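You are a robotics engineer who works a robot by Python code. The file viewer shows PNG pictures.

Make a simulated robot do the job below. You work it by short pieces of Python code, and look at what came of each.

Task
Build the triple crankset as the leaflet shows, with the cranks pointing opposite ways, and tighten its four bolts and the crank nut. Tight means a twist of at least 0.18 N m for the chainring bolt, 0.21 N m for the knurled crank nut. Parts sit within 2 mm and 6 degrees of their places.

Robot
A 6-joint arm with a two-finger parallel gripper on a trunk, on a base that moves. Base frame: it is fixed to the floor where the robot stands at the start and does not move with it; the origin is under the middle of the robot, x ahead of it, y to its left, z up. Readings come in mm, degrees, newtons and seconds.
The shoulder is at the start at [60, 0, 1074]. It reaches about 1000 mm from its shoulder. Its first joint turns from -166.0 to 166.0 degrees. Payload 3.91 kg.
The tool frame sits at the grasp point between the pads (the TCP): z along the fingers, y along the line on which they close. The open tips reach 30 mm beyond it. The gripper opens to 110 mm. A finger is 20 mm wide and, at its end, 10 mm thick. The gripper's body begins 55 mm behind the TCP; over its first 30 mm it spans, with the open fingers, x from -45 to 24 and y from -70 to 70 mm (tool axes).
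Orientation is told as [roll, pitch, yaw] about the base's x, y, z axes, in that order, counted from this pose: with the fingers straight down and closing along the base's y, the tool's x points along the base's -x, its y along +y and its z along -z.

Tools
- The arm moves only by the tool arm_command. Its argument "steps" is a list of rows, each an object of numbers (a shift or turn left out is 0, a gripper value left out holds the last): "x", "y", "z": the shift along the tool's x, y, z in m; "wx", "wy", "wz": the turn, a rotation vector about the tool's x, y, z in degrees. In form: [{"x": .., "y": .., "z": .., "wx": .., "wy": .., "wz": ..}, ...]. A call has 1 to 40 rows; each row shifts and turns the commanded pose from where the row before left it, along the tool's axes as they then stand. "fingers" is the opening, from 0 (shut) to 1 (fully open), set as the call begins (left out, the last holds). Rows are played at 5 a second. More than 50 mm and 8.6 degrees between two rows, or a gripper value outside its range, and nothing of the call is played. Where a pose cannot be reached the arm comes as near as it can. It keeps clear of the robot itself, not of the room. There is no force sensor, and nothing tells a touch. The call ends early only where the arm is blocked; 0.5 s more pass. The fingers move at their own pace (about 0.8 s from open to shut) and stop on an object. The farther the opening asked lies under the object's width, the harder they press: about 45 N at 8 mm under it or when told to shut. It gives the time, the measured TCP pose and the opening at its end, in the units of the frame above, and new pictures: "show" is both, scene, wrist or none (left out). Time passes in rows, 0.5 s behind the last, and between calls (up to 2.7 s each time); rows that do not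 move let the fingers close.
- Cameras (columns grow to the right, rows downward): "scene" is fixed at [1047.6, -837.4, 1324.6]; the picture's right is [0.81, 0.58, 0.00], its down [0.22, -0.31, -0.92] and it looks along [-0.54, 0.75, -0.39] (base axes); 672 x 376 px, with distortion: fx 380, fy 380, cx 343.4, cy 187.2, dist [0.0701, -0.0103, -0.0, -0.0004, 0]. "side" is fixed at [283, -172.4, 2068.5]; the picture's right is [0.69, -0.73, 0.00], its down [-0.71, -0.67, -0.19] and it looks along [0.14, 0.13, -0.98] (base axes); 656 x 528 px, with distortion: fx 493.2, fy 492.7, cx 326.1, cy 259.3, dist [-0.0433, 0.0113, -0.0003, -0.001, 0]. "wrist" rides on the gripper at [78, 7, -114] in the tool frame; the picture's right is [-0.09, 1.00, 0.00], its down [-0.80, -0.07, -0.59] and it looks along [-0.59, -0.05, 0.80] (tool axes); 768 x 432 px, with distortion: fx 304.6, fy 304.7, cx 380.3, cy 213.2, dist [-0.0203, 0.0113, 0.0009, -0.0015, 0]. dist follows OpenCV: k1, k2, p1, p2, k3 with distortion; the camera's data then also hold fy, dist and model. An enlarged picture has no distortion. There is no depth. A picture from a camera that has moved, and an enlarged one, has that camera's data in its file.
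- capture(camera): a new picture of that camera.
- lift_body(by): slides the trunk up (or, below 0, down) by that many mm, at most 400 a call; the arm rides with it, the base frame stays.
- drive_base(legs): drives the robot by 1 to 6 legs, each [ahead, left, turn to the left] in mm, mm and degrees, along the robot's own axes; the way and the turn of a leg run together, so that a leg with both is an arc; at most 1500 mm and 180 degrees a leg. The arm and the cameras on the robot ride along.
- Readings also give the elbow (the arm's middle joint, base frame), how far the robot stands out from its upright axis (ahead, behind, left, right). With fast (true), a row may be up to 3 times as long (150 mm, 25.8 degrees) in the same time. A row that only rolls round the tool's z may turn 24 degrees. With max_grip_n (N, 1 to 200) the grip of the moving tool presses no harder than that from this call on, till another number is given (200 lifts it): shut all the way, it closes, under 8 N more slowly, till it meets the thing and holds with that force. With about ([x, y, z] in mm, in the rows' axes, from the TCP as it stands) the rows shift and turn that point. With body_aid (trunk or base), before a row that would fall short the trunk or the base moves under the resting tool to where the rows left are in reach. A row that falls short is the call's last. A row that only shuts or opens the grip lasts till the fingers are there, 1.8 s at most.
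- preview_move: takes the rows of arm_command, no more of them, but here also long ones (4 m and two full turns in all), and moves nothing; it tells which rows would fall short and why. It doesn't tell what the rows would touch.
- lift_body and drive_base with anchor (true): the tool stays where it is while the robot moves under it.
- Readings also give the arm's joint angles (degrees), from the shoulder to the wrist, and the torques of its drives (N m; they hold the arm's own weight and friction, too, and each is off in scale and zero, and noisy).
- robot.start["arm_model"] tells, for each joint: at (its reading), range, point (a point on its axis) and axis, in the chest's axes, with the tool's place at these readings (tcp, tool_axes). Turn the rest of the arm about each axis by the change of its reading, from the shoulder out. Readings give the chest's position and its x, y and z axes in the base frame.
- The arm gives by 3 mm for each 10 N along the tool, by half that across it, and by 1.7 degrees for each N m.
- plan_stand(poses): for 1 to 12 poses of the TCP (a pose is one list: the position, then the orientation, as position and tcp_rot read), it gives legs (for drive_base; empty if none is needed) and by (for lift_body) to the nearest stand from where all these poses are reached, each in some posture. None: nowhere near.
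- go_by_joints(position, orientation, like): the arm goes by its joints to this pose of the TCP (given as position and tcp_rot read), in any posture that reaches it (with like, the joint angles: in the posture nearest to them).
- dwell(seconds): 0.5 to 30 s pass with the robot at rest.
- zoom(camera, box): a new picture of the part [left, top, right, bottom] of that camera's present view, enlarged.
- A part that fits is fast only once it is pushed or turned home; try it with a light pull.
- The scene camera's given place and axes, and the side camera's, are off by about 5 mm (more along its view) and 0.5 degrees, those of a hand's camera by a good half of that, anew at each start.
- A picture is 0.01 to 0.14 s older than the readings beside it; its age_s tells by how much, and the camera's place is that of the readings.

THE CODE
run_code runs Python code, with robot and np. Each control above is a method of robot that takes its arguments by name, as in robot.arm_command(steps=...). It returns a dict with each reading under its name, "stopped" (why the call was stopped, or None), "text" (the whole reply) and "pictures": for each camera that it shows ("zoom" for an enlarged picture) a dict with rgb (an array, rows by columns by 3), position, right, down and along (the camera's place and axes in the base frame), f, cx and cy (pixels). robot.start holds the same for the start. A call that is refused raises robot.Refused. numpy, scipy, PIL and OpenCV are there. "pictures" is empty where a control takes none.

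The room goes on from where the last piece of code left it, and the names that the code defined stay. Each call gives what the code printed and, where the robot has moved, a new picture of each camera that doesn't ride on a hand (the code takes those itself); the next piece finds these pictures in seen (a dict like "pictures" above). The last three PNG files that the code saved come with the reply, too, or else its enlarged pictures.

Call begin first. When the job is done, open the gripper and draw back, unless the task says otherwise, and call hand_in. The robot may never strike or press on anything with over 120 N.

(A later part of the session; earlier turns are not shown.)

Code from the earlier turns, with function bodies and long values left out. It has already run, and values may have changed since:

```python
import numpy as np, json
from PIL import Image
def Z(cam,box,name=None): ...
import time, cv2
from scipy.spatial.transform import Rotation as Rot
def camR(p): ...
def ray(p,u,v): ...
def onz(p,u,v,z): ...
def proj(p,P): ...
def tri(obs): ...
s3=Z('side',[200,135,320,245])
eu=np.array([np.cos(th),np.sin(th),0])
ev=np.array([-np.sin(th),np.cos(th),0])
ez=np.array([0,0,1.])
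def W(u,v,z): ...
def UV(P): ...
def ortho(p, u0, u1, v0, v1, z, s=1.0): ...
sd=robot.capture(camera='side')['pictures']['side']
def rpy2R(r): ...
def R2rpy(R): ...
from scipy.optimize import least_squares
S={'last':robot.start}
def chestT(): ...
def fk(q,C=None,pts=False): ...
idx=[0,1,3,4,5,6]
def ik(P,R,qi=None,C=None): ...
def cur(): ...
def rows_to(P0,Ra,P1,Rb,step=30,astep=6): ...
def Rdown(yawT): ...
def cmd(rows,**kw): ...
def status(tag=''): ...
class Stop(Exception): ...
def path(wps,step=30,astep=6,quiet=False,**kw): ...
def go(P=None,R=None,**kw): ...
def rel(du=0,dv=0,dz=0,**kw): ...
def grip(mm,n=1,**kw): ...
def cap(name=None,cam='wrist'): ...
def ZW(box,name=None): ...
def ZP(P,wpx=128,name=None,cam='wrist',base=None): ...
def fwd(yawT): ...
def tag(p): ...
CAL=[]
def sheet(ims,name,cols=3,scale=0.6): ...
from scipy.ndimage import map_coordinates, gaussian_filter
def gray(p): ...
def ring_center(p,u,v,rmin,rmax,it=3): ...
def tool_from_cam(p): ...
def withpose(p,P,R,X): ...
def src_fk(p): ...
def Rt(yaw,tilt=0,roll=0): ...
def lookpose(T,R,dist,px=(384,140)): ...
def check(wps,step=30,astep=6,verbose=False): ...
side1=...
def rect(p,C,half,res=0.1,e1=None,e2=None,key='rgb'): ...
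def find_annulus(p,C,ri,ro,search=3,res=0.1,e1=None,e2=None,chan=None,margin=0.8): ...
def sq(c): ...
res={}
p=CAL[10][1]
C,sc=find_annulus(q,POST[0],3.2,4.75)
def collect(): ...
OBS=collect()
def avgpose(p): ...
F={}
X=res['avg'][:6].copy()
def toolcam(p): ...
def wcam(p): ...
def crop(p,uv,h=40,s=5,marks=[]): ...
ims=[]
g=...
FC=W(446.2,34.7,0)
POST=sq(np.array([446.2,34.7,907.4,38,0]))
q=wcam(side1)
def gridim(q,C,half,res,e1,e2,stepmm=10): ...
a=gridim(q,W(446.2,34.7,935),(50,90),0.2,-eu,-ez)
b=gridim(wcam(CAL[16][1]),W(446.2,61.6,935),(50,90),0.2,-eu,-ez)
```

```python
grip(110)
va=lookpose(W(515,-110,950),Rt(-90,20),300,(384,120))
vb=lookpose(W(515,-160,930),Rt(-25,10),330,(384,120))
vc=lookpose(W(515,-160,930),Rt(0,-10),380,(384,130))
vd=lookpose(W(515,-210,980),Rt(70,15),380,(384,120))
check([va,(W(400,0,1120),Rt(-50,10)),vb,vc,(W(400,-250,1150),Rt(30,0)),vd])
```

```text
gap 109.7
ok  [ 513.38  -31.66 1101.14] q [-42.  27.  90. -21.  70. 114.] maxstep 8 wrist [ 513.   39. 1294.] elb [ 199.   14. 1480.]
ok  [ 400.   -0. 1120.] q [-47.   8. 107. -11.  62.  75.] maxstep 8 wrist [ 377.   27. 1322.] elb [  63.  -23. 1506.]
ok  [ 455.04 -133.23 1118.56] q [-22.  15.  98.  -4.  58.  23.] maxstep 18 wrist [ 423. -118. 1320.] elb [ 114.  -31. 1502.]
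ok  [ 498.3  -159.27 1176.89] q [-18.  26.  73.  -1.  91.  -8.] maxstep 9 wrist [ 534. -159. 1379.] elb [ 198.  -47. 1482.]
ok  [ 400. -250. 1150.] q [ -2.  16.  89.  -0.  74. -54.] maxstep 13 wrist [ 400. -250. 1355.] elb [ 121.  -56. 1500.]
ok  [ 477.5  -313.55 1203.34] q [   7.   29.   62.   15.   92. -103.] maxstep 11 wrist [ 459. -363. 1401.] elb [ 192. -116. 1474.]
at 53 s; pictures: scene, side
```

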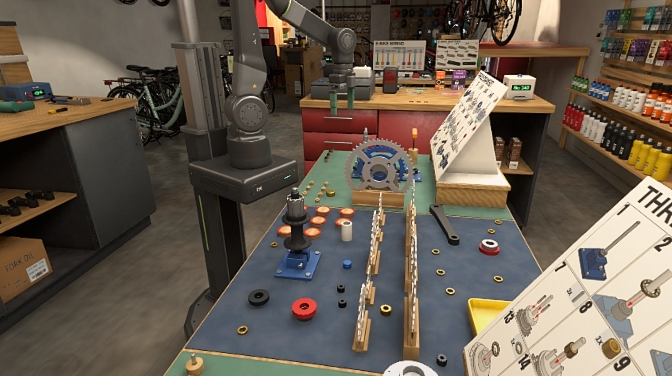

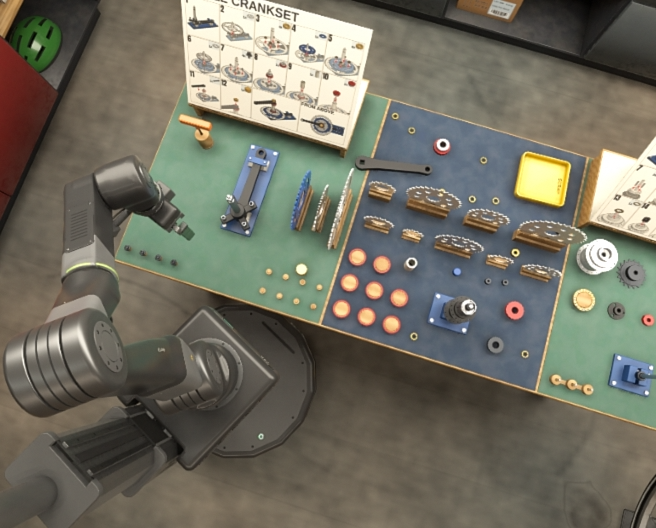

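```python
go(W(400,100,1120)); go(*va); Ra=tag(ZP(W(515,-110,950),256))
path([(W(400,0,1130),Rt(-50,10)),vb],astep=8); Rb=tag(ZP(W(515,-160,950),320))
go(*vc); Rc=tag(ZP(W(515,-160,950),320))
path([(W(420,-250,1170),Rt(30,0)),vd],astep=8); Rd=tag(ZP(W(515,-210,970),256))
sheet([p['rgb'] for p in (Ra,Rb,Rc,Rd)],'a.png',2,0.9)
```

```text
uvz [ 399.58  100.17 1119.5 ] err [-0.42  0.17 -0.5 ] rerr [ 0.26  0.12 -0.2 ] gap 109.7 q [-56.2  12.7  98.9   0.3  68.4  50. ] t 54.6
 uvz [ 512.38  -34.12 1100.8 ] err [-1.01 -2.46 -0.34] rerr [ 0.2   0.19 -0.37] gap 109.7 q [-41.4  26.9  89.9 -20.3  70.1 113.6] t 57.8
 uvz [ 455.42 -135.6  1120.4 ] err [ 0.38 -2.37  1.84] rerr [ 0.17  0.14 -0.28] gap 109.7 q [-21.5  14.8  97.9  -3.9  58.2  22.3] t 60.6
 uvz [ 497.62 -161.05 1177.5 ] err [-0.68 -1.78  0.61] rerr [ 0.2  -0.2  -0.13] gap 109.7 q [-17.8  26.1  72.6  -1.1  91.   -8.1] t 62.4
 uvz [ 477.86 -316.27 1203.6 ] err [ 0.36 -2.73  0.26] rerr [ 0.25  0.11 -0.35] gap 109.7 q [   6.9   29.    61.9   14.8   92.6 -102.6] t 65.6
at 66 s; pictures: scene, side, a.png
```

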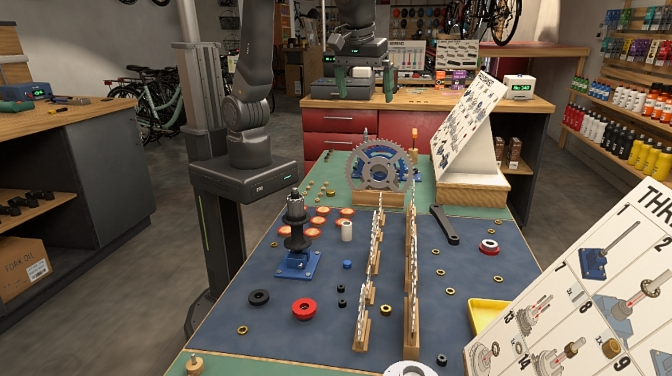

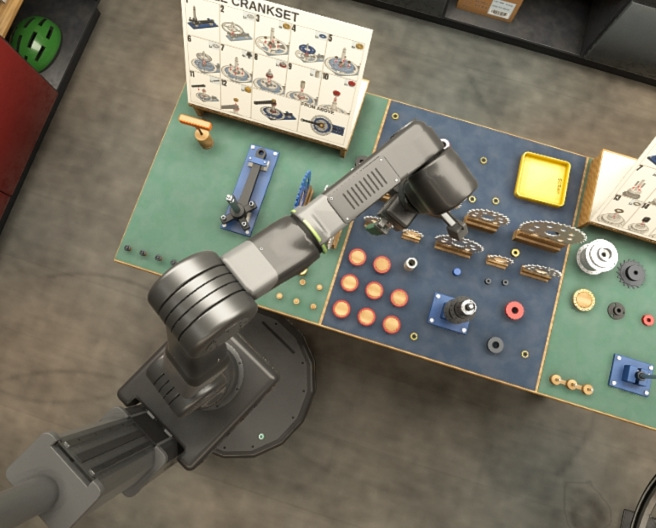

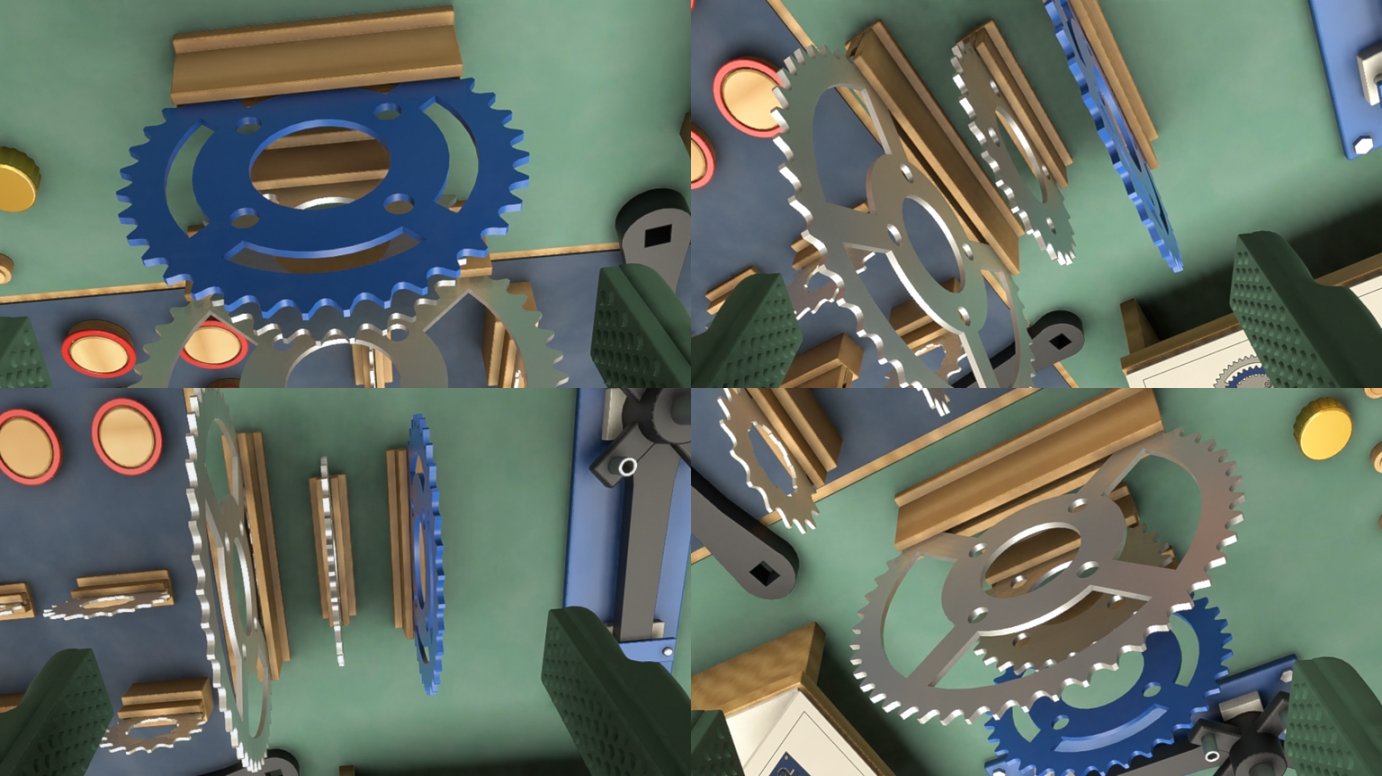

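```python
def shp(x,y,cols=2,scale=0.9):
    w=int(768*scale);h=int(432*scale); return (x%w)/scale,(y%h)/scale*435/432
qa,qb,qc,qd=[wcam(p) for p in (Ra,Rb,Rc,Rd)]
for nm,o in [('blue hole',[(qa,*shp(244,218)),(wcam(side1),449,320)]),('blue hole',[(qa,*shp(399,204)),(wcam(side1),543,312)]),('blue hole',[(qa,*shp(249,125)),(wcam(side1),441,229)]),('blue hole',[(qa,*shp(387,111)),(wcam(side1),534,222)]),
  ('large',[(qb,*shp(895,235)),(qd,*shp(1087,568))]),('large',[(qb,*shp(965,316)),(qd,*shp(978,614))]),('large',[(qb,*shp(908,172)),(qd,*shp(1078,504))])]:
    P,e=tri(o); print(nm,UV(P),e)
for x,y in [(324,460),(331,560),(341,662)]:
    print(UV(onz(qc,*shp(x,y),915)),UV(onz(qc,*shp(x,y),965)))
a=gridim(qa,W(515,-108,945),(100,100),0.3,-eu,-ez); b=gridim(qd,W(515,-213,970),(100,100),0.3,-eu,-ez)
Image.fromarray(np.hstack([a,b])).save('a.png')
a=gridim(qb,W(515,-158,925),(80,80),0.25,-eu,-ez); b=gridim(qd,W(515,-162,925),(80,80),0.25,-eu,-ez)
Image.fromarray(np.hstack([a,b])).save('b.png')
```

```text
blue hole [ 483.69 -109.58  955.93] [0.08, 0.08]
blue hole [ 537.67 -110.22  955.23] [0.05, 0.05]
blue hole [ 483.88 -110.49  901.37] [0.29, 0.29]
blue hole [ 537.64 -109.72  901.95] [0.22, 0.22]
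large [ 485.7  -210.04  977.19] [0.65, 0.65]
large [ 539.78 -209.84  977.44] [0.78, 0.78]
large [ 485.78 -209.68  922.58] [0.68, 0.68]
[ 454.37 -160.87  915.  ] [ 452.4  -159.87  965.  ]
[ 507.83 -161.94  915.  ] [ 498.98 -160.81  965.  ]
[ 570.49 -161.42  915.  ] [ 553.6  -160.35  965.  ]
at 66 s; pictures: a.png, b.png
```

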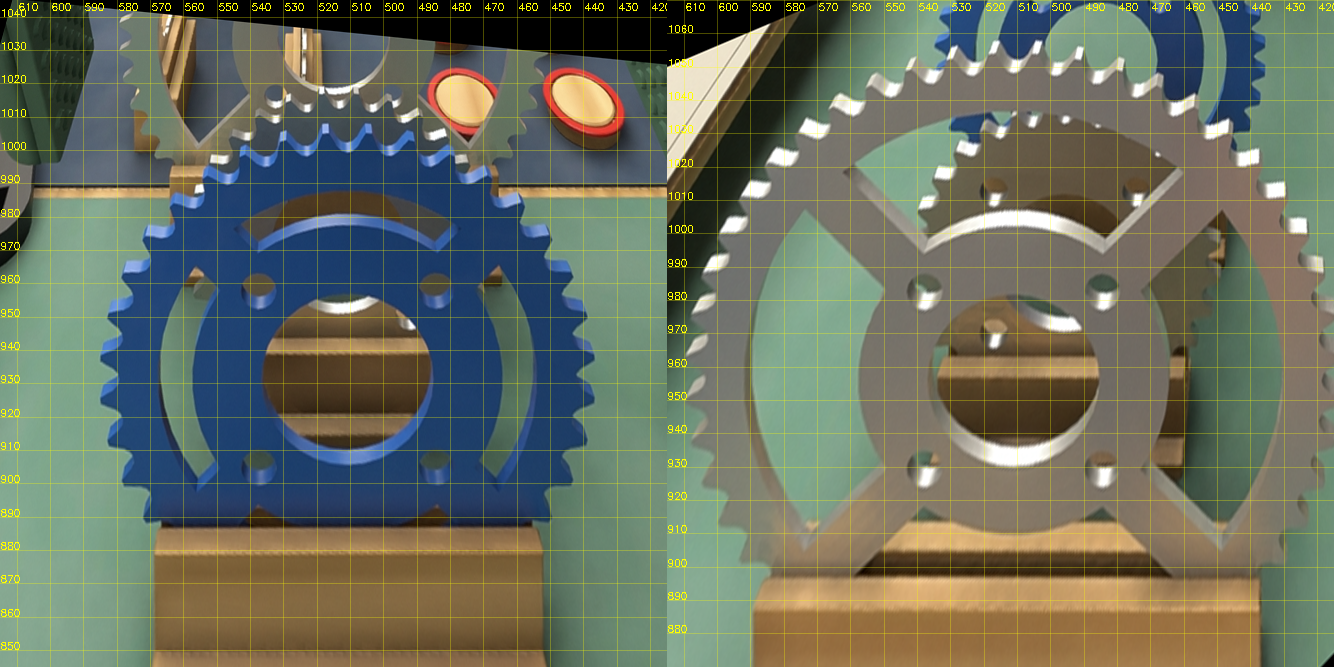

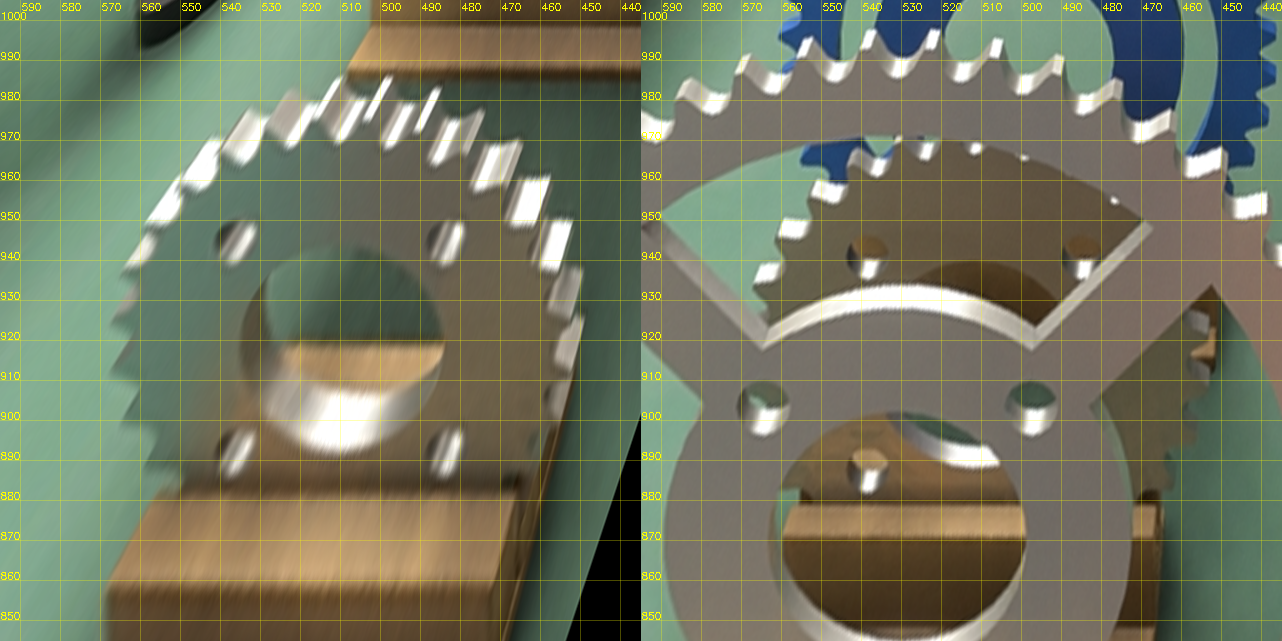

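```python
def toolgrid(p,e1t,e2t,half=(130,130),c=(0,0,-70),res=0.4):
    P,R=cur(); e1=R@np.array(e1t,float); e2=R@np.array(e2t,float)
    q=dict(p); q['position']=R.T@(np.array(p['position'])-P); q['right'],q['down'],q['along']=(R.T@camR(p)).T
    return gridim(q,np.array(c,float),half,res,np.array(e1t,float),np.array(e2t,float),20)
go(W(500,-330,1200),Rt(6))
p=ZP(S['P']+70*ez,190,cam='scene'); a=toolgrid(p,(1,0,0),(0,0,1))
go(W(500,-330,1200),Rt(96),astep=8); grip(4)
p=ZP(S['P']+70*ez,190,cam='scene'); b=toolgrid(p,(0,1,0),(0,0,1))
im=np.hstack([a,b]); Image.fromarray((255*(im/255.)**0.7).astype(np.uint8)).save('a.png')
```

```text
uvz [ 499.07 -332.28 1200.6 ] err [-0.93 -2.28  0.6 ] rerr [ 0.09  0.11 -0.4 ] gap 109.7 q [  1.3  30.8  61.3   0.1  88.  -33.2] t 68.3
 uvz [ 498.88 -331.08 1199.8 ] err [-1.12 -1.08 -0.2 ] rerr [0.08 0.21 0.2 ] gap 109.7 q [   1.3   30.7   61.5    0.    87.9 -123.6] t 71.1
gap 3.9
at 72 s; pictures: scene, side, a.png
```

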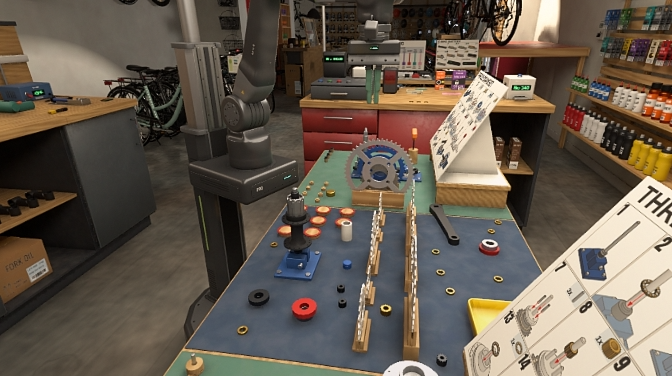

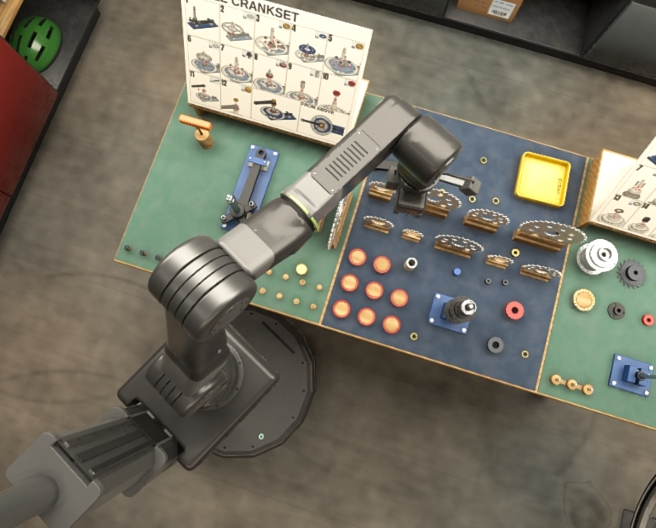

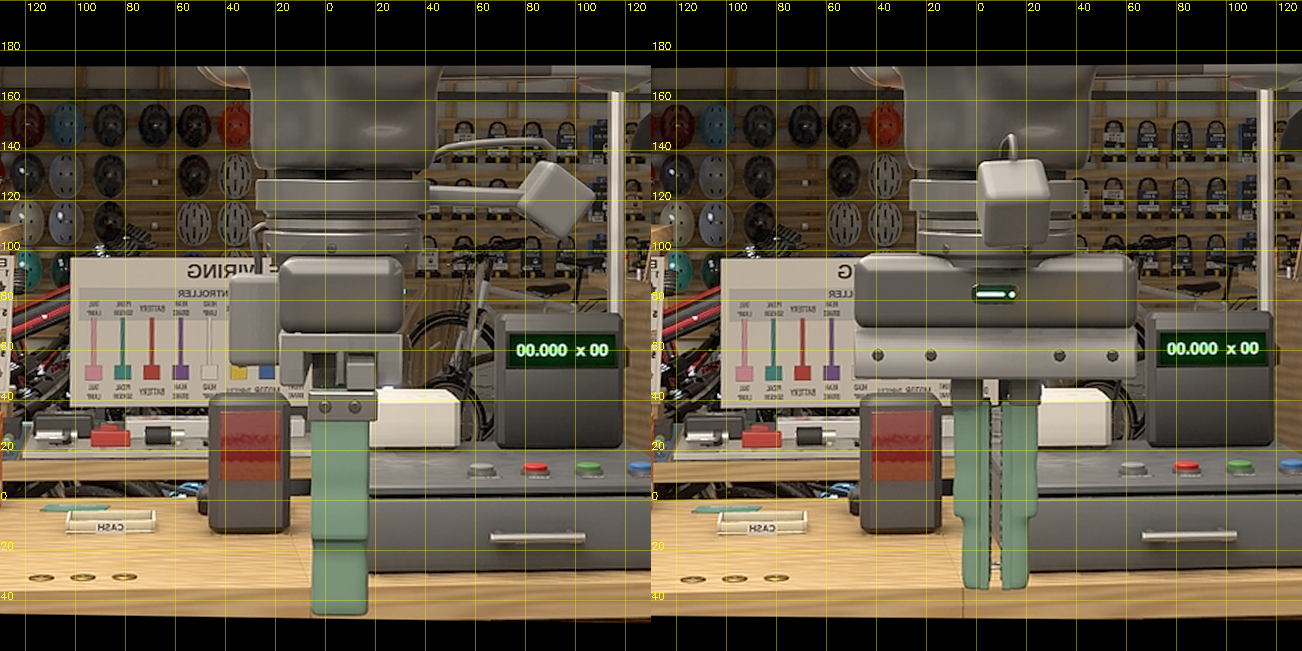

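```python
def Rh(base,ang): # rotate about u so that the fingers swing toward -v
    return Rot.from_rotvec(-eu*np.radians(ang)).as_matrix()@Rdown(base)
for base in (0,):
    print(base,UV(Rh(base,88)[:,2]))
    check([(W(512.7,-210,1130),Rdown(base)),(W(512.7,-210,1056),None),(W(512.7,-210,1230),None),(W(446,140,1240),None),(W(446,140,1150),Rh(base,45)),(W(446,141,1050),Rh(base,88)),(W(446,141,912),None),(W(446,200,912),None)])
q=ik(W(512.7,-210,1130),Rdown(0))[0]
for sgn in (1,-1):
    qq=q.copy(); qq[6]+=sgn*180
    qq,ok=ik(W(512.7,-210,1130),Rdown(180),qq); print(qq,ok)
    for P,R in [(W(446,140,1240),Rdown(180)),(W(446,140,1150),Rh(180,45)),(W(446,141,1050),Rh(180,88)),(W(446,141,912),Rh(180,88))]:
        qq,ok=ik(P,R,qq); print('  ',qq[idx].round(),ok)
```

```text
0 [-0.   -1.   -0.03]
ok  [ 512.7 -210.  1130. ] q [-12.  27.  78.  -0.  75. -14.] maxstep 11 wrist [ 513. -210. 1335.] elb [ 204.  -66. 1478.]
ok  [ 512.7 -210.  1056. ] q [-12.  32.  84.  -0.  64. -14.] maxstep 5 wrist [ 513. -210. 1261.] elb [ 236.  -74. 1464.]
ok  [ 512.7 -210.  1230. ] q [-12.  24.  66.  -0.  90. -14.] maxstep 9 wrist [ 513. -210. 1435.] elb [ 179.  -60. 1487.]
ok  [ 446.  140. 1240.] q [-58.  15.  76.  -0.  89.  32.] maxstep 8 wrist [ 446.  140. 1445.] elb [ 107.    4. 1502.]
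ok  [ 446.  140. 1150.] q [-71.  31.  84. -30.  98.  50.] maxstep 7 wrist [ 446.  285. 1295.] elb [ 183.  100. 1467.]
ok  [ 446.  141. 1050.] q [-75.  57.  88. -47. 114.  65.] maxstep 6 wrist [ 446.  346. 1057.] elb [ 275.  220. 1351.]
ok  [446. 141. 912.] q [-75.  73.  83. -43. 106.  74.] maxstep 6 wrist [446. 346. 919.] elb [ 316.  269. 1249.]
ok  [446. 200. 912.] q [-79.  75.  74. -41. 112.  70.] maxstep 9 wrist [446. 405. 919.] elb [ 299.  292. 1232.]
[-12.18  27.44   0.    77.75  -0.09  74.74 166.01] True
   [-58.  15.  76.  -0.  89. 212.] False
   [-71.  31.  84. -30.  98. 230.] False
   [-75.  57.  88. -47. 114. 245.] False
   [-75.  73.  83. -43. 106. 254.] False
[ -12.18   27.44    0.     77.75   -0.09   74.74 -193.99] False
   [ -58.   15.   76.   -0.   89. -148.] True
   [ -71.   31.   84.  -30.   98. -130.] True
   [ -75.   57.   88.  -47.  114. -115.] True
   [ -75.   73.   83.  -43.  106. -106.] True
at 72 s; pictures: none, as the robot has not moved
```

```python
BETA=15
def Rg(): return Rt(0,BETA)
def Rlev(alpha): # ring level (alpha=0), or hand raised by alpha
    R=Rot.from_rotvec(-eu*np.pi/2).as_matrix()@Rg()
    return R@Rot.from_euler('x',-alpha,degrees=True).as_matrix()
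print(UV(Rlev(2)[:,2]),UV(Rlev(2)[:,1]),UV(Rlev(2)[:,0]))
def Rmid(f): return Rg()@Rot.from_rotvec(Rot.from_matrix(Rg().T@Rlev(1.5)).as_rotvec()*f).as_matrix()
CL=W(512.7,-209,950); dL=106
Pg=CL-dL*Rg()[:,2]
def tcp_for(C,R,d): return C-d*R[:,2]
check([(Pg-60*Rg()[:,2],Rg()),(Pg,None),(Pg+180*ez,None),(W(420,140,1240),None),(W(420,140,1190),Rmid(.5)),(tcp_for(FC+1040*ez,Rlev(1.5),dL),Rlev(1.5)),(tcp_for(FC+908*ez,Rlev(1.5),dL),None)])
grip(30)
go(Pg-70*Rg()[:,2],Rg(),astep=8)
p=tag(ZP(CL+70*ez,200,'a.png')); q=wcam(p)
go(Pg-35*Rg()[:,2])
p=tag(ZP(CL+70*ez,200,'b.png')); q=wcam(p)
Image.fromarray(gridim(q,W(490,-209,1046),(25,40),0.1,ev,eu,5)).save('c.png')
```

```text
[ 0.26 -0.97 -0.03] [-0.01  0.03 -1.  ] [-0.97 -0.26  0.  ]
ok  [ 469.74 -209.   1110.34] q [ -9.  18.  94.   5.  53. -20.] maxstep 12 wrist [ 417. -209. 1308.] elb [ 138.  -55. 1497.]
ok  [ 485.27 -209.   1052.39] q [-10.  25.  96.   6.  45. -20.] maxstep 9 wrist [ 432. -209. 1250.] elb [ 183.  -67. 1485.]
ok  [ 485.27 -209.   1232.39] q [-10.  14.  79.   4.  73. -17.] maxstep 9 wrist [ 432. -209. 1430.] elb [ 109.  -45. 1503.]
ok  [ 420.  140. 1240.] q [-65.   6.  89. -10.  74.  41.] maxstep 11 wrist [ 367.  140. 1438.] elb [  50.  -33. 1506.]
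ok  [ 420.  140. 1190.] q [-77.  22.  93. -39.  92.  53.] maxstep 7 wrist [ 367.  278. 1332.] elb [ 125.   59. 1492.]
ok  [ 418.77  137.05 1042.77] q [-80.  53. 100. -53. 105.  69.] maxstep 7 wrist [ 366.  335. 1048.] elb [ 240.  227. 1370.]
ok  [418.77 137.05 910.77] q [-80.  70.  96. -51.  97.  79.] maxstep 6 wrist [366. 335. 916.] elb [ 282.  287. 1265.]
gap 29.6
 uvz [ 465.69 -210.09 1120.8 ] err [-1.46 -1.09  0.8 ] rerr [ 0.39 -0.   -0.2 ] gap 29.6 q [ -8.3  17.4  93.4   5.9  55.1 -20.4] t 76.4
 uvz [ 476.24 -209.04 1086.1 ] err [ 0.03 -0.04 -0.1 ] rerr [ 0.29 -0.   -0.12] gap 29.6 q [ -8.8  21.1  94.9   6.2  49.9 -20.6] t 77.4
at 77 s; pictures: scene, side, a.png, b.png, c.png
```

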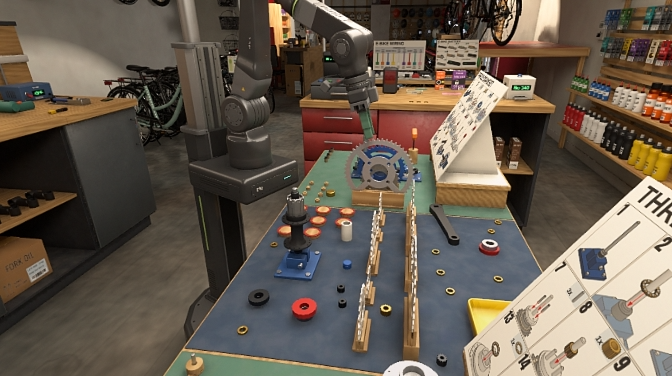

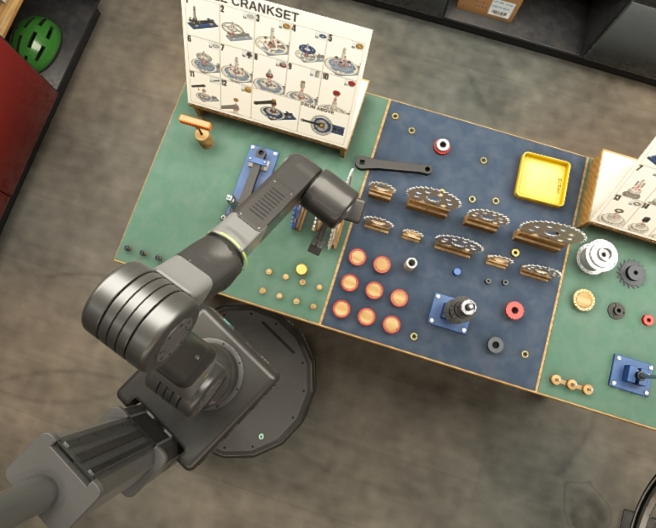

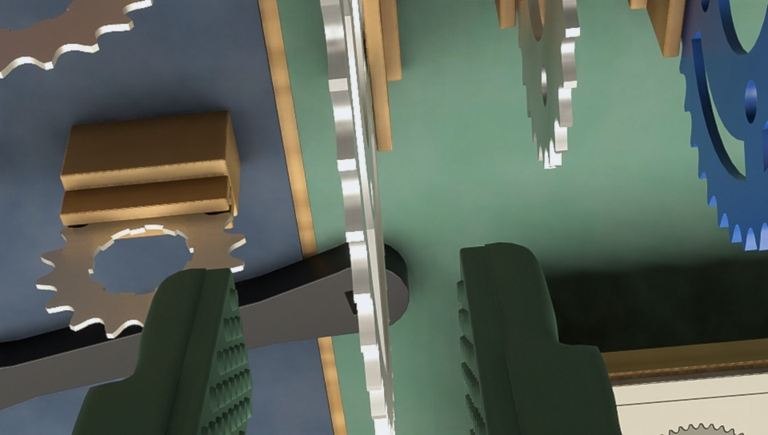

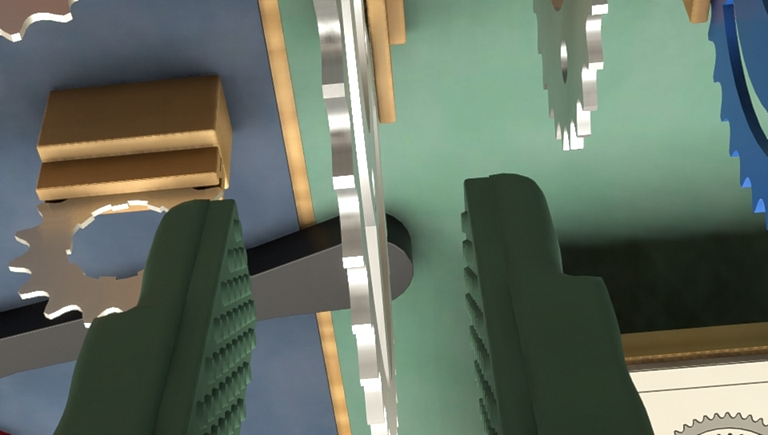

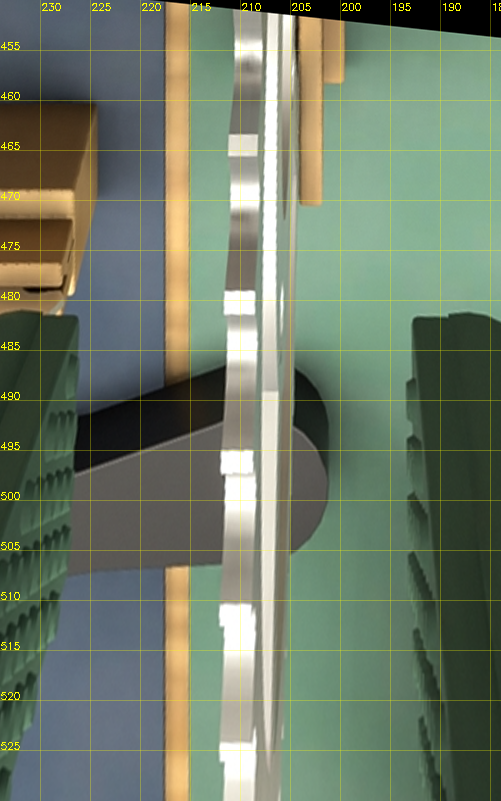

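```python
go(Pg,step=12)
grip(0,n=4); status()
print(S['last']['joint torques'])
rel(dz=10,step=4); print(S['last']['joint torques'])
rel(dz=60,step=12); print(S['last']['joint torques'])
p=tag(ZP(S['P']+60*S['R'][:,2],256,'a.png'))
p=ZP(S['P']+80*S['R'][:,2],170,'b.png',cam='scene')
```

```text
uvz [ 484.69 -209.52 1051.7 ] err [-0.57 -0.52 -0.69] rerr [ 0.29 -0.   -0.12] gap 29.6 q [ -9.1  24.9  96.2   6.6  44.8 -21.1] t 78.5
gap 2.8
 uvz [ 484.83 -209.7  1052.  ] err [-0.44 -0.7  -0.39] rerr [ 0.19 -0.1  -0.15] gap 2.8 q [ -9.   24.9  96.2   6.5  44.6 -21.1] t 79.8
[0.56, -14.28, -0.7, -6.41, -0.4, 0.02, 0.16]
 uvz [ 485.24 -210.46 1061.1 ] err [-0.03 -1.46 -1.29] rerr [ 0.39  0.2  -0.1 ] gap 2.8 q [ -8.9  24.1  95.3   6.4  46.5 -21. ] t 80.9
[-0.06, -16.14, -0.61, -7.91, -0.64, -0.48, 0.16]
 uvz [ 484.88 -210.73 1122.1 ] err [-0.39 -1.73 -0.29] rerr [ 0.39  0.2  -0.1 ] gap 2.8 q [ -9.   19.4  90.5   5.6  56.  -19.6] t 82.3
[0.6, -14.08, -0.6, -9.04, -0.61, -0.57, 0.08]
at 82 s; pictures: scene, side, a.png, b.png
```

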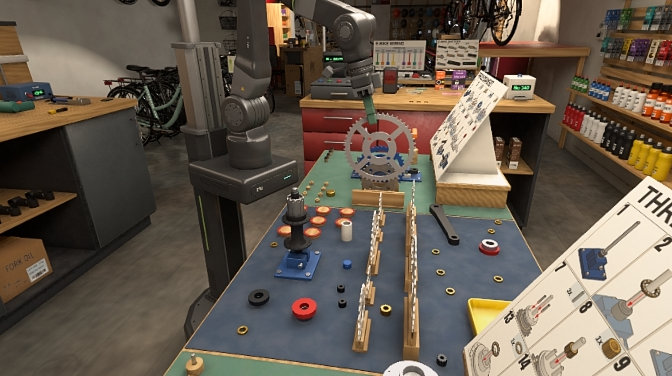

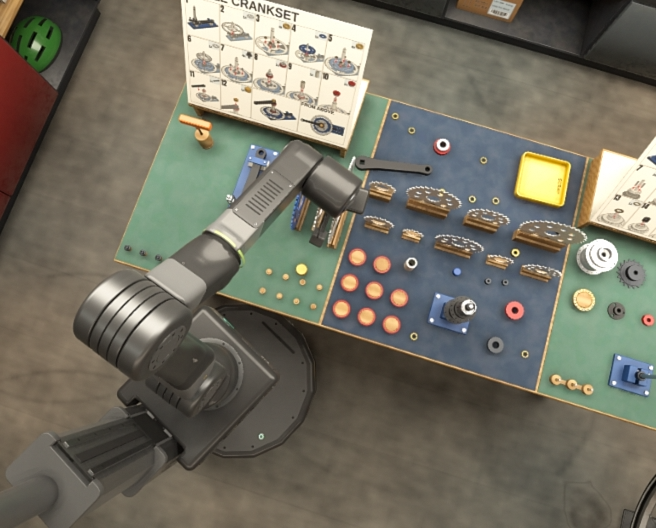

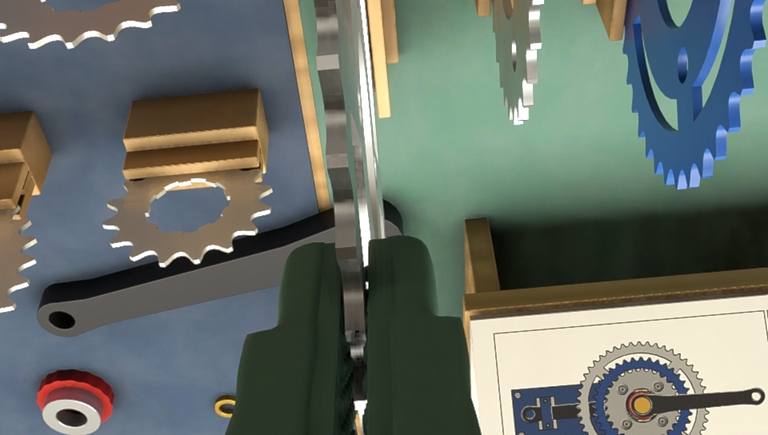

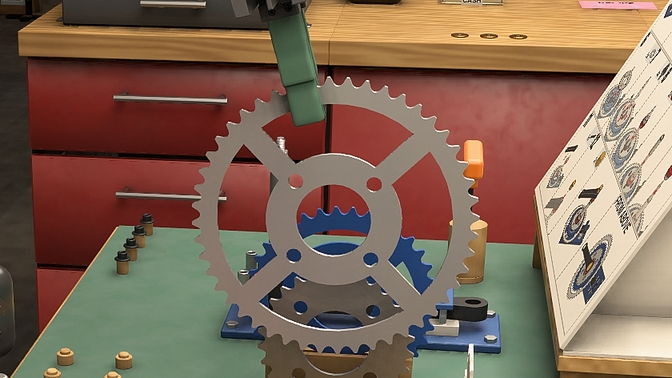

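```python
path([(Pg+185*ez,None),(W(420,160,1237),None)],step=20)
go(W(420,170,1180),Rmid(.5),step=8,astep=3); print(S['last']['joint torques'],S['last']['finger_gap'])
go(tcp_for(FC+1050*ez,Rlev(1.5),dL),Rlev(1.5),step=8,astep=3); print(S['last']['joint torques'],S['last']['finger_gap'])
p=tag(ZP(S['P']+60*S['R'][:,2],330,'a.png'))
p=ZP(S['P']+80*S['R'][:,2],140,'b.png',cam='scene')
p=ZP(S['P']+100*S['R'][:,2],164,'c.png',cam='side')
```

```text
uvz [ 422.06  158.55 1238.9 ] err [ 2.06 -1.45  1.9 ] rerr [ 0.29  0.2  -0.02] gap 2.8 q [-66.6   7.   87.9  -9.8  73.6  42.4] t 88.5
 uvz [ 420.21  167.93 1180.7 ] err [ 0.21 -2.07  0.7 ] rerr [-0.06 -0.02 -0.28] gap 2.8 q [-79.3  24.5  90.6 -37.5  93.2  54.7] t 92.0
[0.66, -16.03, -0.65, -7.97, -1.2, 0.46, 0.05] 2.8
 uvz [ 419.58  134.47 1054.3 ] err [ 0.8  -2.58  1.53] rerr [ 0.19  0.05 -0.5 ] gap 2.8 q [-79.6  51.7 100.8 -53.8 105.1  68.2] t 96.0
[0.39, -21.36, -0.61, -3.51, -0.54, 1.12, 0.05] 2.8
at 96 s; pictures: scene, side, a.png, b.png, c.png
```

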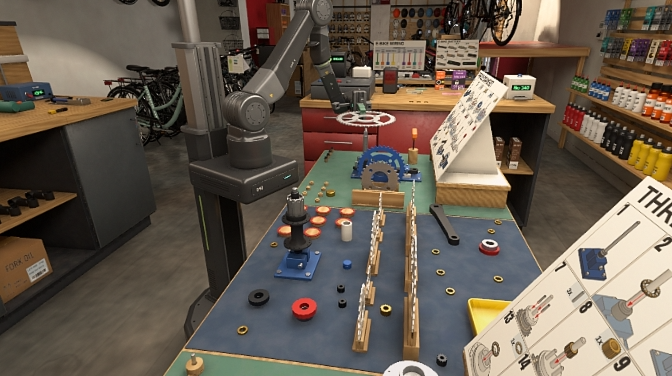

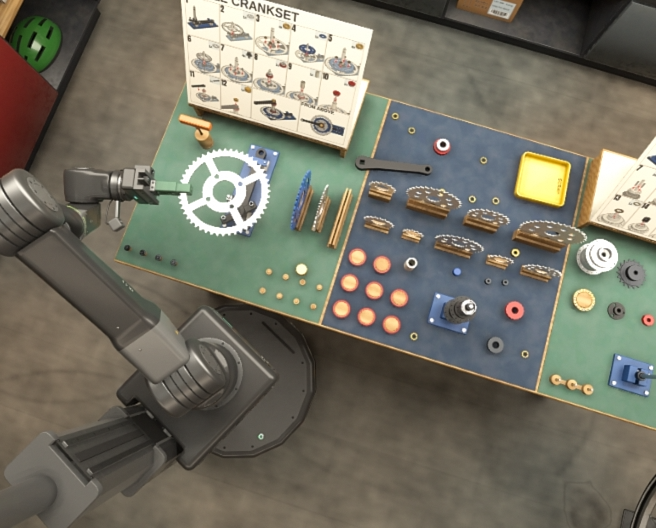

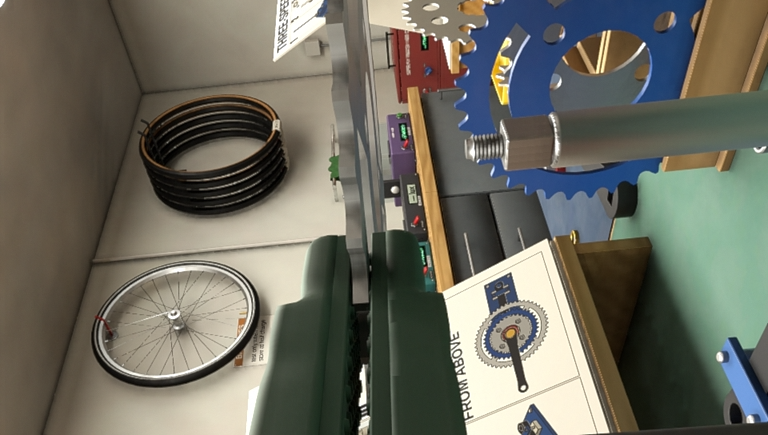

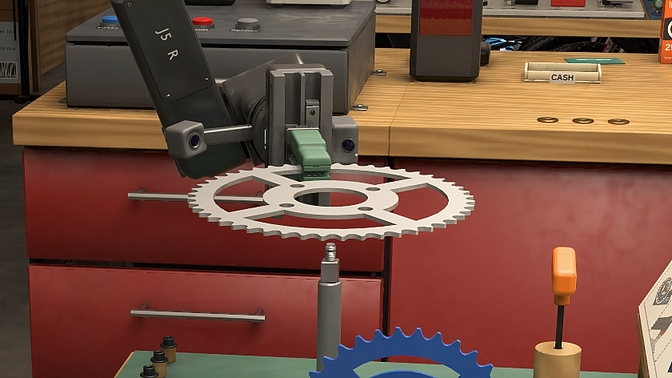

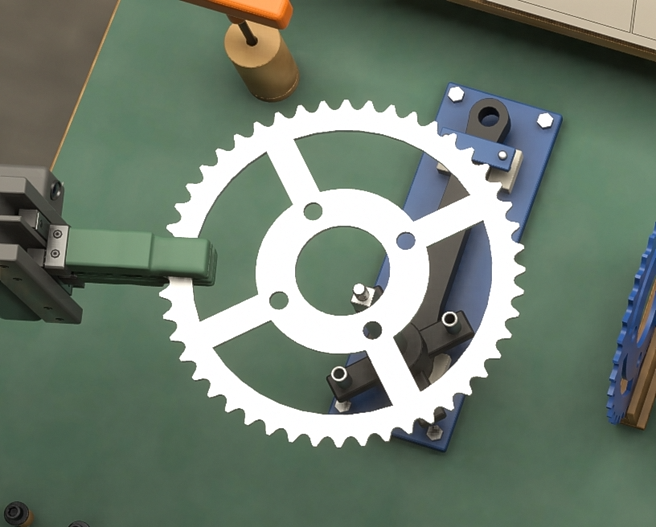

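```python
def corr(p,rv):
    q=dict(p); Rm=Rot.from_rotvec(rv).as_matrix()@camR(p); q['right'],q['down'],q['along']=Rm.T; return q
# side camera: small rotation so that the posts fall on their known places
O=[]
for k,uv in [(0,(253,425)),(1,(154,395)),(2,(287,329))]:
    C0=onz(s3,*uv,907.4); C,sc=find_annulus(s3,C0,3.55,4.65,search=3); O.append((k,proj(s3,C)[0])); print(k,UV(C),UV(POST[k]),sc)
s=least_squares(lambda x:np.r_[np.concatenate([proj(corr(s3,x),POST[k])[0]-uv for k,uv in O]),x*20],np.zeros(3)); RVS=s.x; print(np.degrees(RVS),s.fun)
def SZ(P,w=110,name=None):
    b=corr(sd,RVS); u,v=proj(b,P)[0]; h=w*528/656
    p=Z('side',[round(u-w/2),round(v-h/2),round(u-w/2)+w,round(v-h/2)+round(h)],name); return corr(p,RVS)
go(tcp_for(FC+985*ez,Rlev(1.5),dL),step=10)
go(tcp_for(FC+930*ez,Rlev(1.5),dL),step=10)
ps=SZ(FC+915*ez,110,'a.png')
pw=tag(ZP(FC+915*ez,160,'b.png'))
Image.fromarray(gridim(wcam(pw),FC+920*ez,(55,25),0.1,-S['R'][:,0]*0.8+0.6*S['R'][:,2] - ez*((-S['R'][:,0]*0.8+0.6*S['R'][:,2])@ez),-ez,5)).save('c.png')
```

```text
0 [418.3    4.53 907.4 ] [419.33   7.83 907.4 ] 0.9075568914413452
1 [418.47  58.18 907.4 ] [419.33  61.57 907.4 ] 0.9010699391365051
2 [471.93   4.38 907.4 ] [473.07   7.83 907.4 ] 0.8854689002037048
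[ 0.14 -0.02  0.17] [-0.02  0.   -0.06  0.05  0.08 -0.05  0.05 -0.01  0.06]
 uvz [420.65 135.06 987.8 ] err [ 1.87 -2.    0.03] rerr [ 0.41  0.01 -0.4 ] gap 2.8 q [-79.9  60.   99.4 -52.2 100.9  74. ] t 98.0
 uvz [419.03 136.3  934.  ] err [ 0.25 -0.75  1.23] rerr [ 0.39  0.1  -0.4 ] gap 2.8 q [-80.   67.   97.2 -51.4  98.   77.9] t 99.6
at 100 s; pictures: scene, side, a.png, b.png, c.png
```

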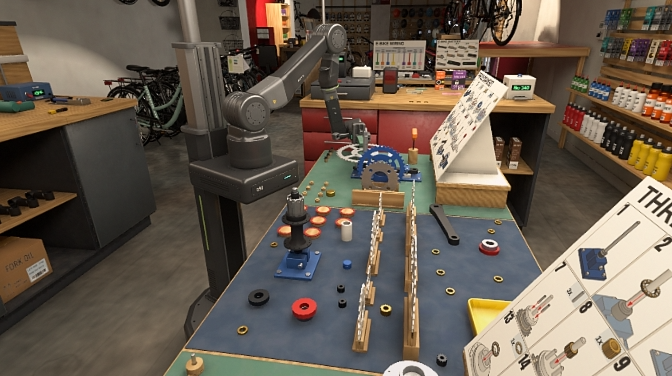

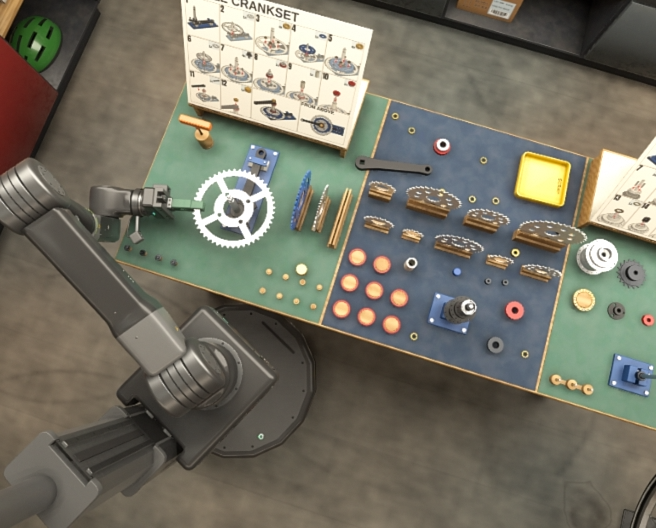

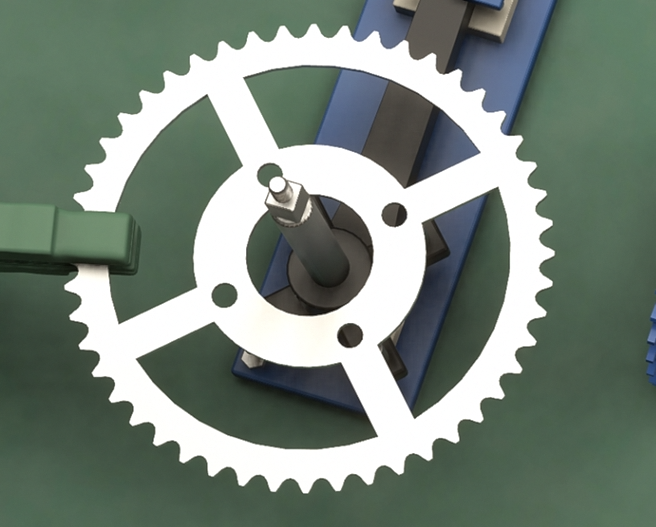

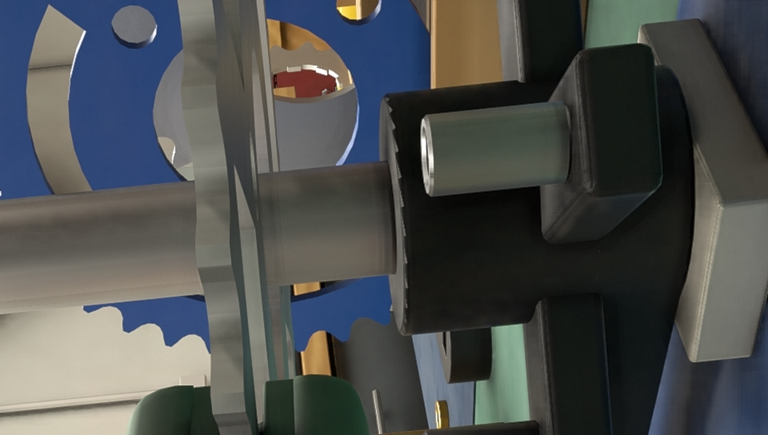

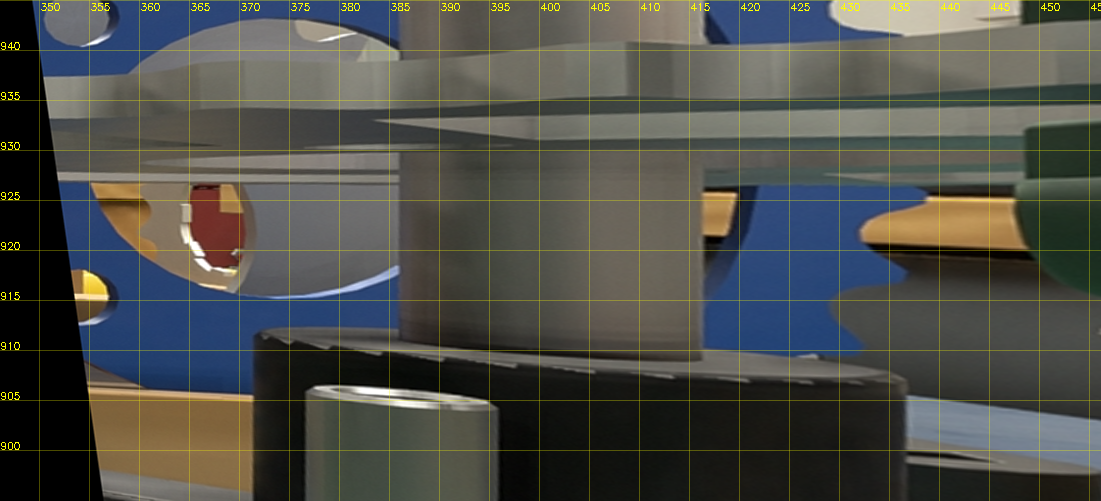

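```python
def circ_fit(p,C,r,search=2.0,sign=1,chan=None,angs=None,n=None,it=2,res=0.05,robust=0.15):
    # edge points of a circle lying in the plane with normal n (default: level); sign=+1: brighter outside
    n=ez if n is None else n; e1=np.cross(ev,n); e1/=np.linalg.norm(e1); e2=np.cross(n,e1)
    g=gaussian_filter((p['rgb'].astype(np.float32).mean(2) if chan is None else chan(p['rgb'].astype(np.float32))),0.6)
    angs=np.radians(np.arange(0,360,5) if angs is None else angs); C=np.array(C,float)
    for k in range(it):
        rr=np.arange(r-search,r+search,res); pts=[];ww=[]
        for a in angs:
            d=np.cos(a)*e1+np.sin(a)*e2; uv=proj(p,C+rr[:,None]*d); pr=map_coordinates(g,[uv[:,1],uv[:,0]],order=3,prefilter=False,mode='nearest')
            dg=np.gradient(gaussian_filter(pr,2)); dg=np.abs(dg) if sign==0 else dg*sign; i=dg.argmax()
            if 0<i<len(rr)-1: pts.append([rr[i]*np.cos(a),rr[i]*np.sin(a)]); ww.append(dg[i])
        pts=np.array(pts); ww=np.array(ww); pts=pts[ww>0.25*np.median(ww)]
        s=least_squares(lambda x:np.hypot(*(pts-x[:2]).T)-x[2],[0,0,r],loss='cauchy',f_scale=robust)
        C=C+s.x[0]*e1+s.x[1]*e2; r=s.x[2]; search=max(search*0.5,0.6)
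    return C,r,float(np.median(np.abs(s.fun))),pts-s.x[:2]
def ringpose(H,ks):
    H=np.array([UV(h)[:2] for h in H]); D=np.array([UV(POST[k]-FC)[:2] for k in ks])
    def f(x): c,s_=np.cos(x[2]),np.sin(x[2]); return (x[:2]+D@np.array([[c,s_],[-s_,c]])-H).ravel()
    s=least_squares(f,[446,35,0]); return s.x[:2]-UV(FC)[:2],np.degrees(s.x[2]),np.abs(s.fun).max()
zc=930.8
H=[]
for k,uv in [(0,(350,335)),(1,(224,295)),(2,(395,214))]:
    C,r,e,pts=circ_fit(ps,onz(ps,*uv,zc),5.2); H.append(C); print(k,UV(C-POST[k]),r,e,cv2.fitEllipse(pts.astype(np.float32))[1:])
print(ringpose(H,[0,1,2]))
C,r,e,pts=circ_fit(ps,onz(ps,309,255,zc),26); print(UV(C-FC),r,e,cv2.fitEllipse(pts.astype(np.float32))[1:])
C,r,e,pts=circ_fit(ps,onz(ps,309,255,zc),47,sign=-1); print(UV(C-FC),r,e,cv2.fitEllipse(pts.astype(np.float32))[1:])
Image.fromarray(gridim(ps,FC+zc*ez,55,0.125,-ev,-eu,10)).save('a.png')
```

```text
0 [-2.47  3.64 23.4 ] 5.2099694477161 0.004740881109580375 ((10.362780570983887, 10.48078441619873), 156.677001953125)
1 [-1.79  4.16 23.4 ] 5.243701574296024 0.009270413620668272 ((10.438575744628906, 10.53852367401123), 149.6542205810547)
2 [-2.63  3.28 23.4 ] 5.208680127084763 0.047360615605995804 ((10.342414855957031, 10.495596885681152), 141.19996643066406)
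(array([-2.18,  3.58]), np.float64(-0.7375654001528528), np.float64(0.28838997248442233))
[ -2.21   3.7  930.8 ] 25.877132984509654 0.10683514827180929 ((51.44948196411133, 52.209632873535156), 162.30397033691406)
[ -2.1    3.77 930.8 ] 47.25608456003418 0.22442637137883636 ((93.78878021240234, 95.08671569824219), 164.44082641601562)
at 100 s; pictures: a.png
```

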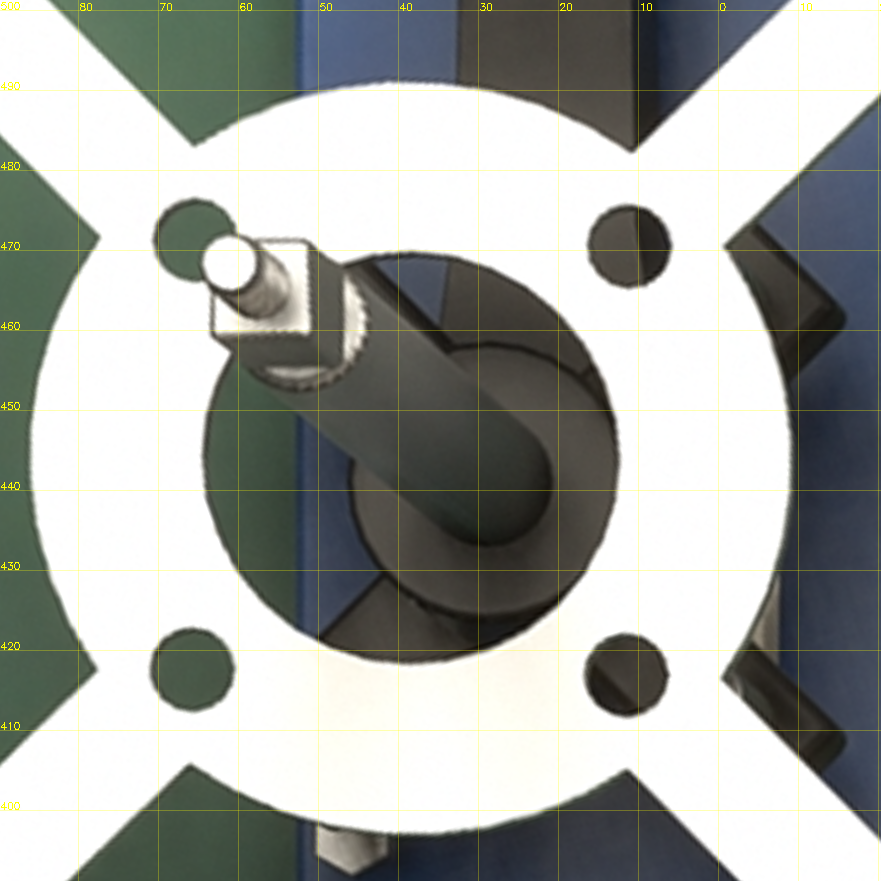

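```python
def edgeon(p,d,rt,rr,t,off=0,droop=0,roll=0,xo=0,name=None,s=1.6):
    q=toolcam(p); im=cv2.resize(p['rgb'],None,fx=s,fy=s,interpolation=cv2.INTER_CUBIC)
    for r,y,col in [(rt,-t/2,(255,0,0)),(rt,t/2,(0,255,0))]:
        a=np.radians(np.arange(0,360,3)); x=xo+r*np.cos(a); z=d+r*np.sin(a)
        P=np.stack([x,y+off+(z-20)*np.tan(np.radians(droop))+x*np.tan(np.radians(roll)),z],1)
        for u,v in proj(q,P): cv2.circle(im,(int(round((u+.5)*s-.5)),int(round((v+.5)*s-.5))),1,col,-1)
    if name: Image.fromarray(im).save(name)
    return im
pe=tag(ZW([200,0,560,202])); pe2=tag(ZW([290,0,450,90]));pe3=tag(ZW([290,90,450,180]))
edgeon(pe,dL,98,92.5,3.2,name='a.png');
Image.fromarray(np.vstack([edgeon(pe2,dL,98,92.5,3.2,s=1.3),edgeon(pe3,dL,98,92.5,3.2,s=1.3)])).save('b.png')
```

```text
at 100 s; pictures: a.png, b.png
```

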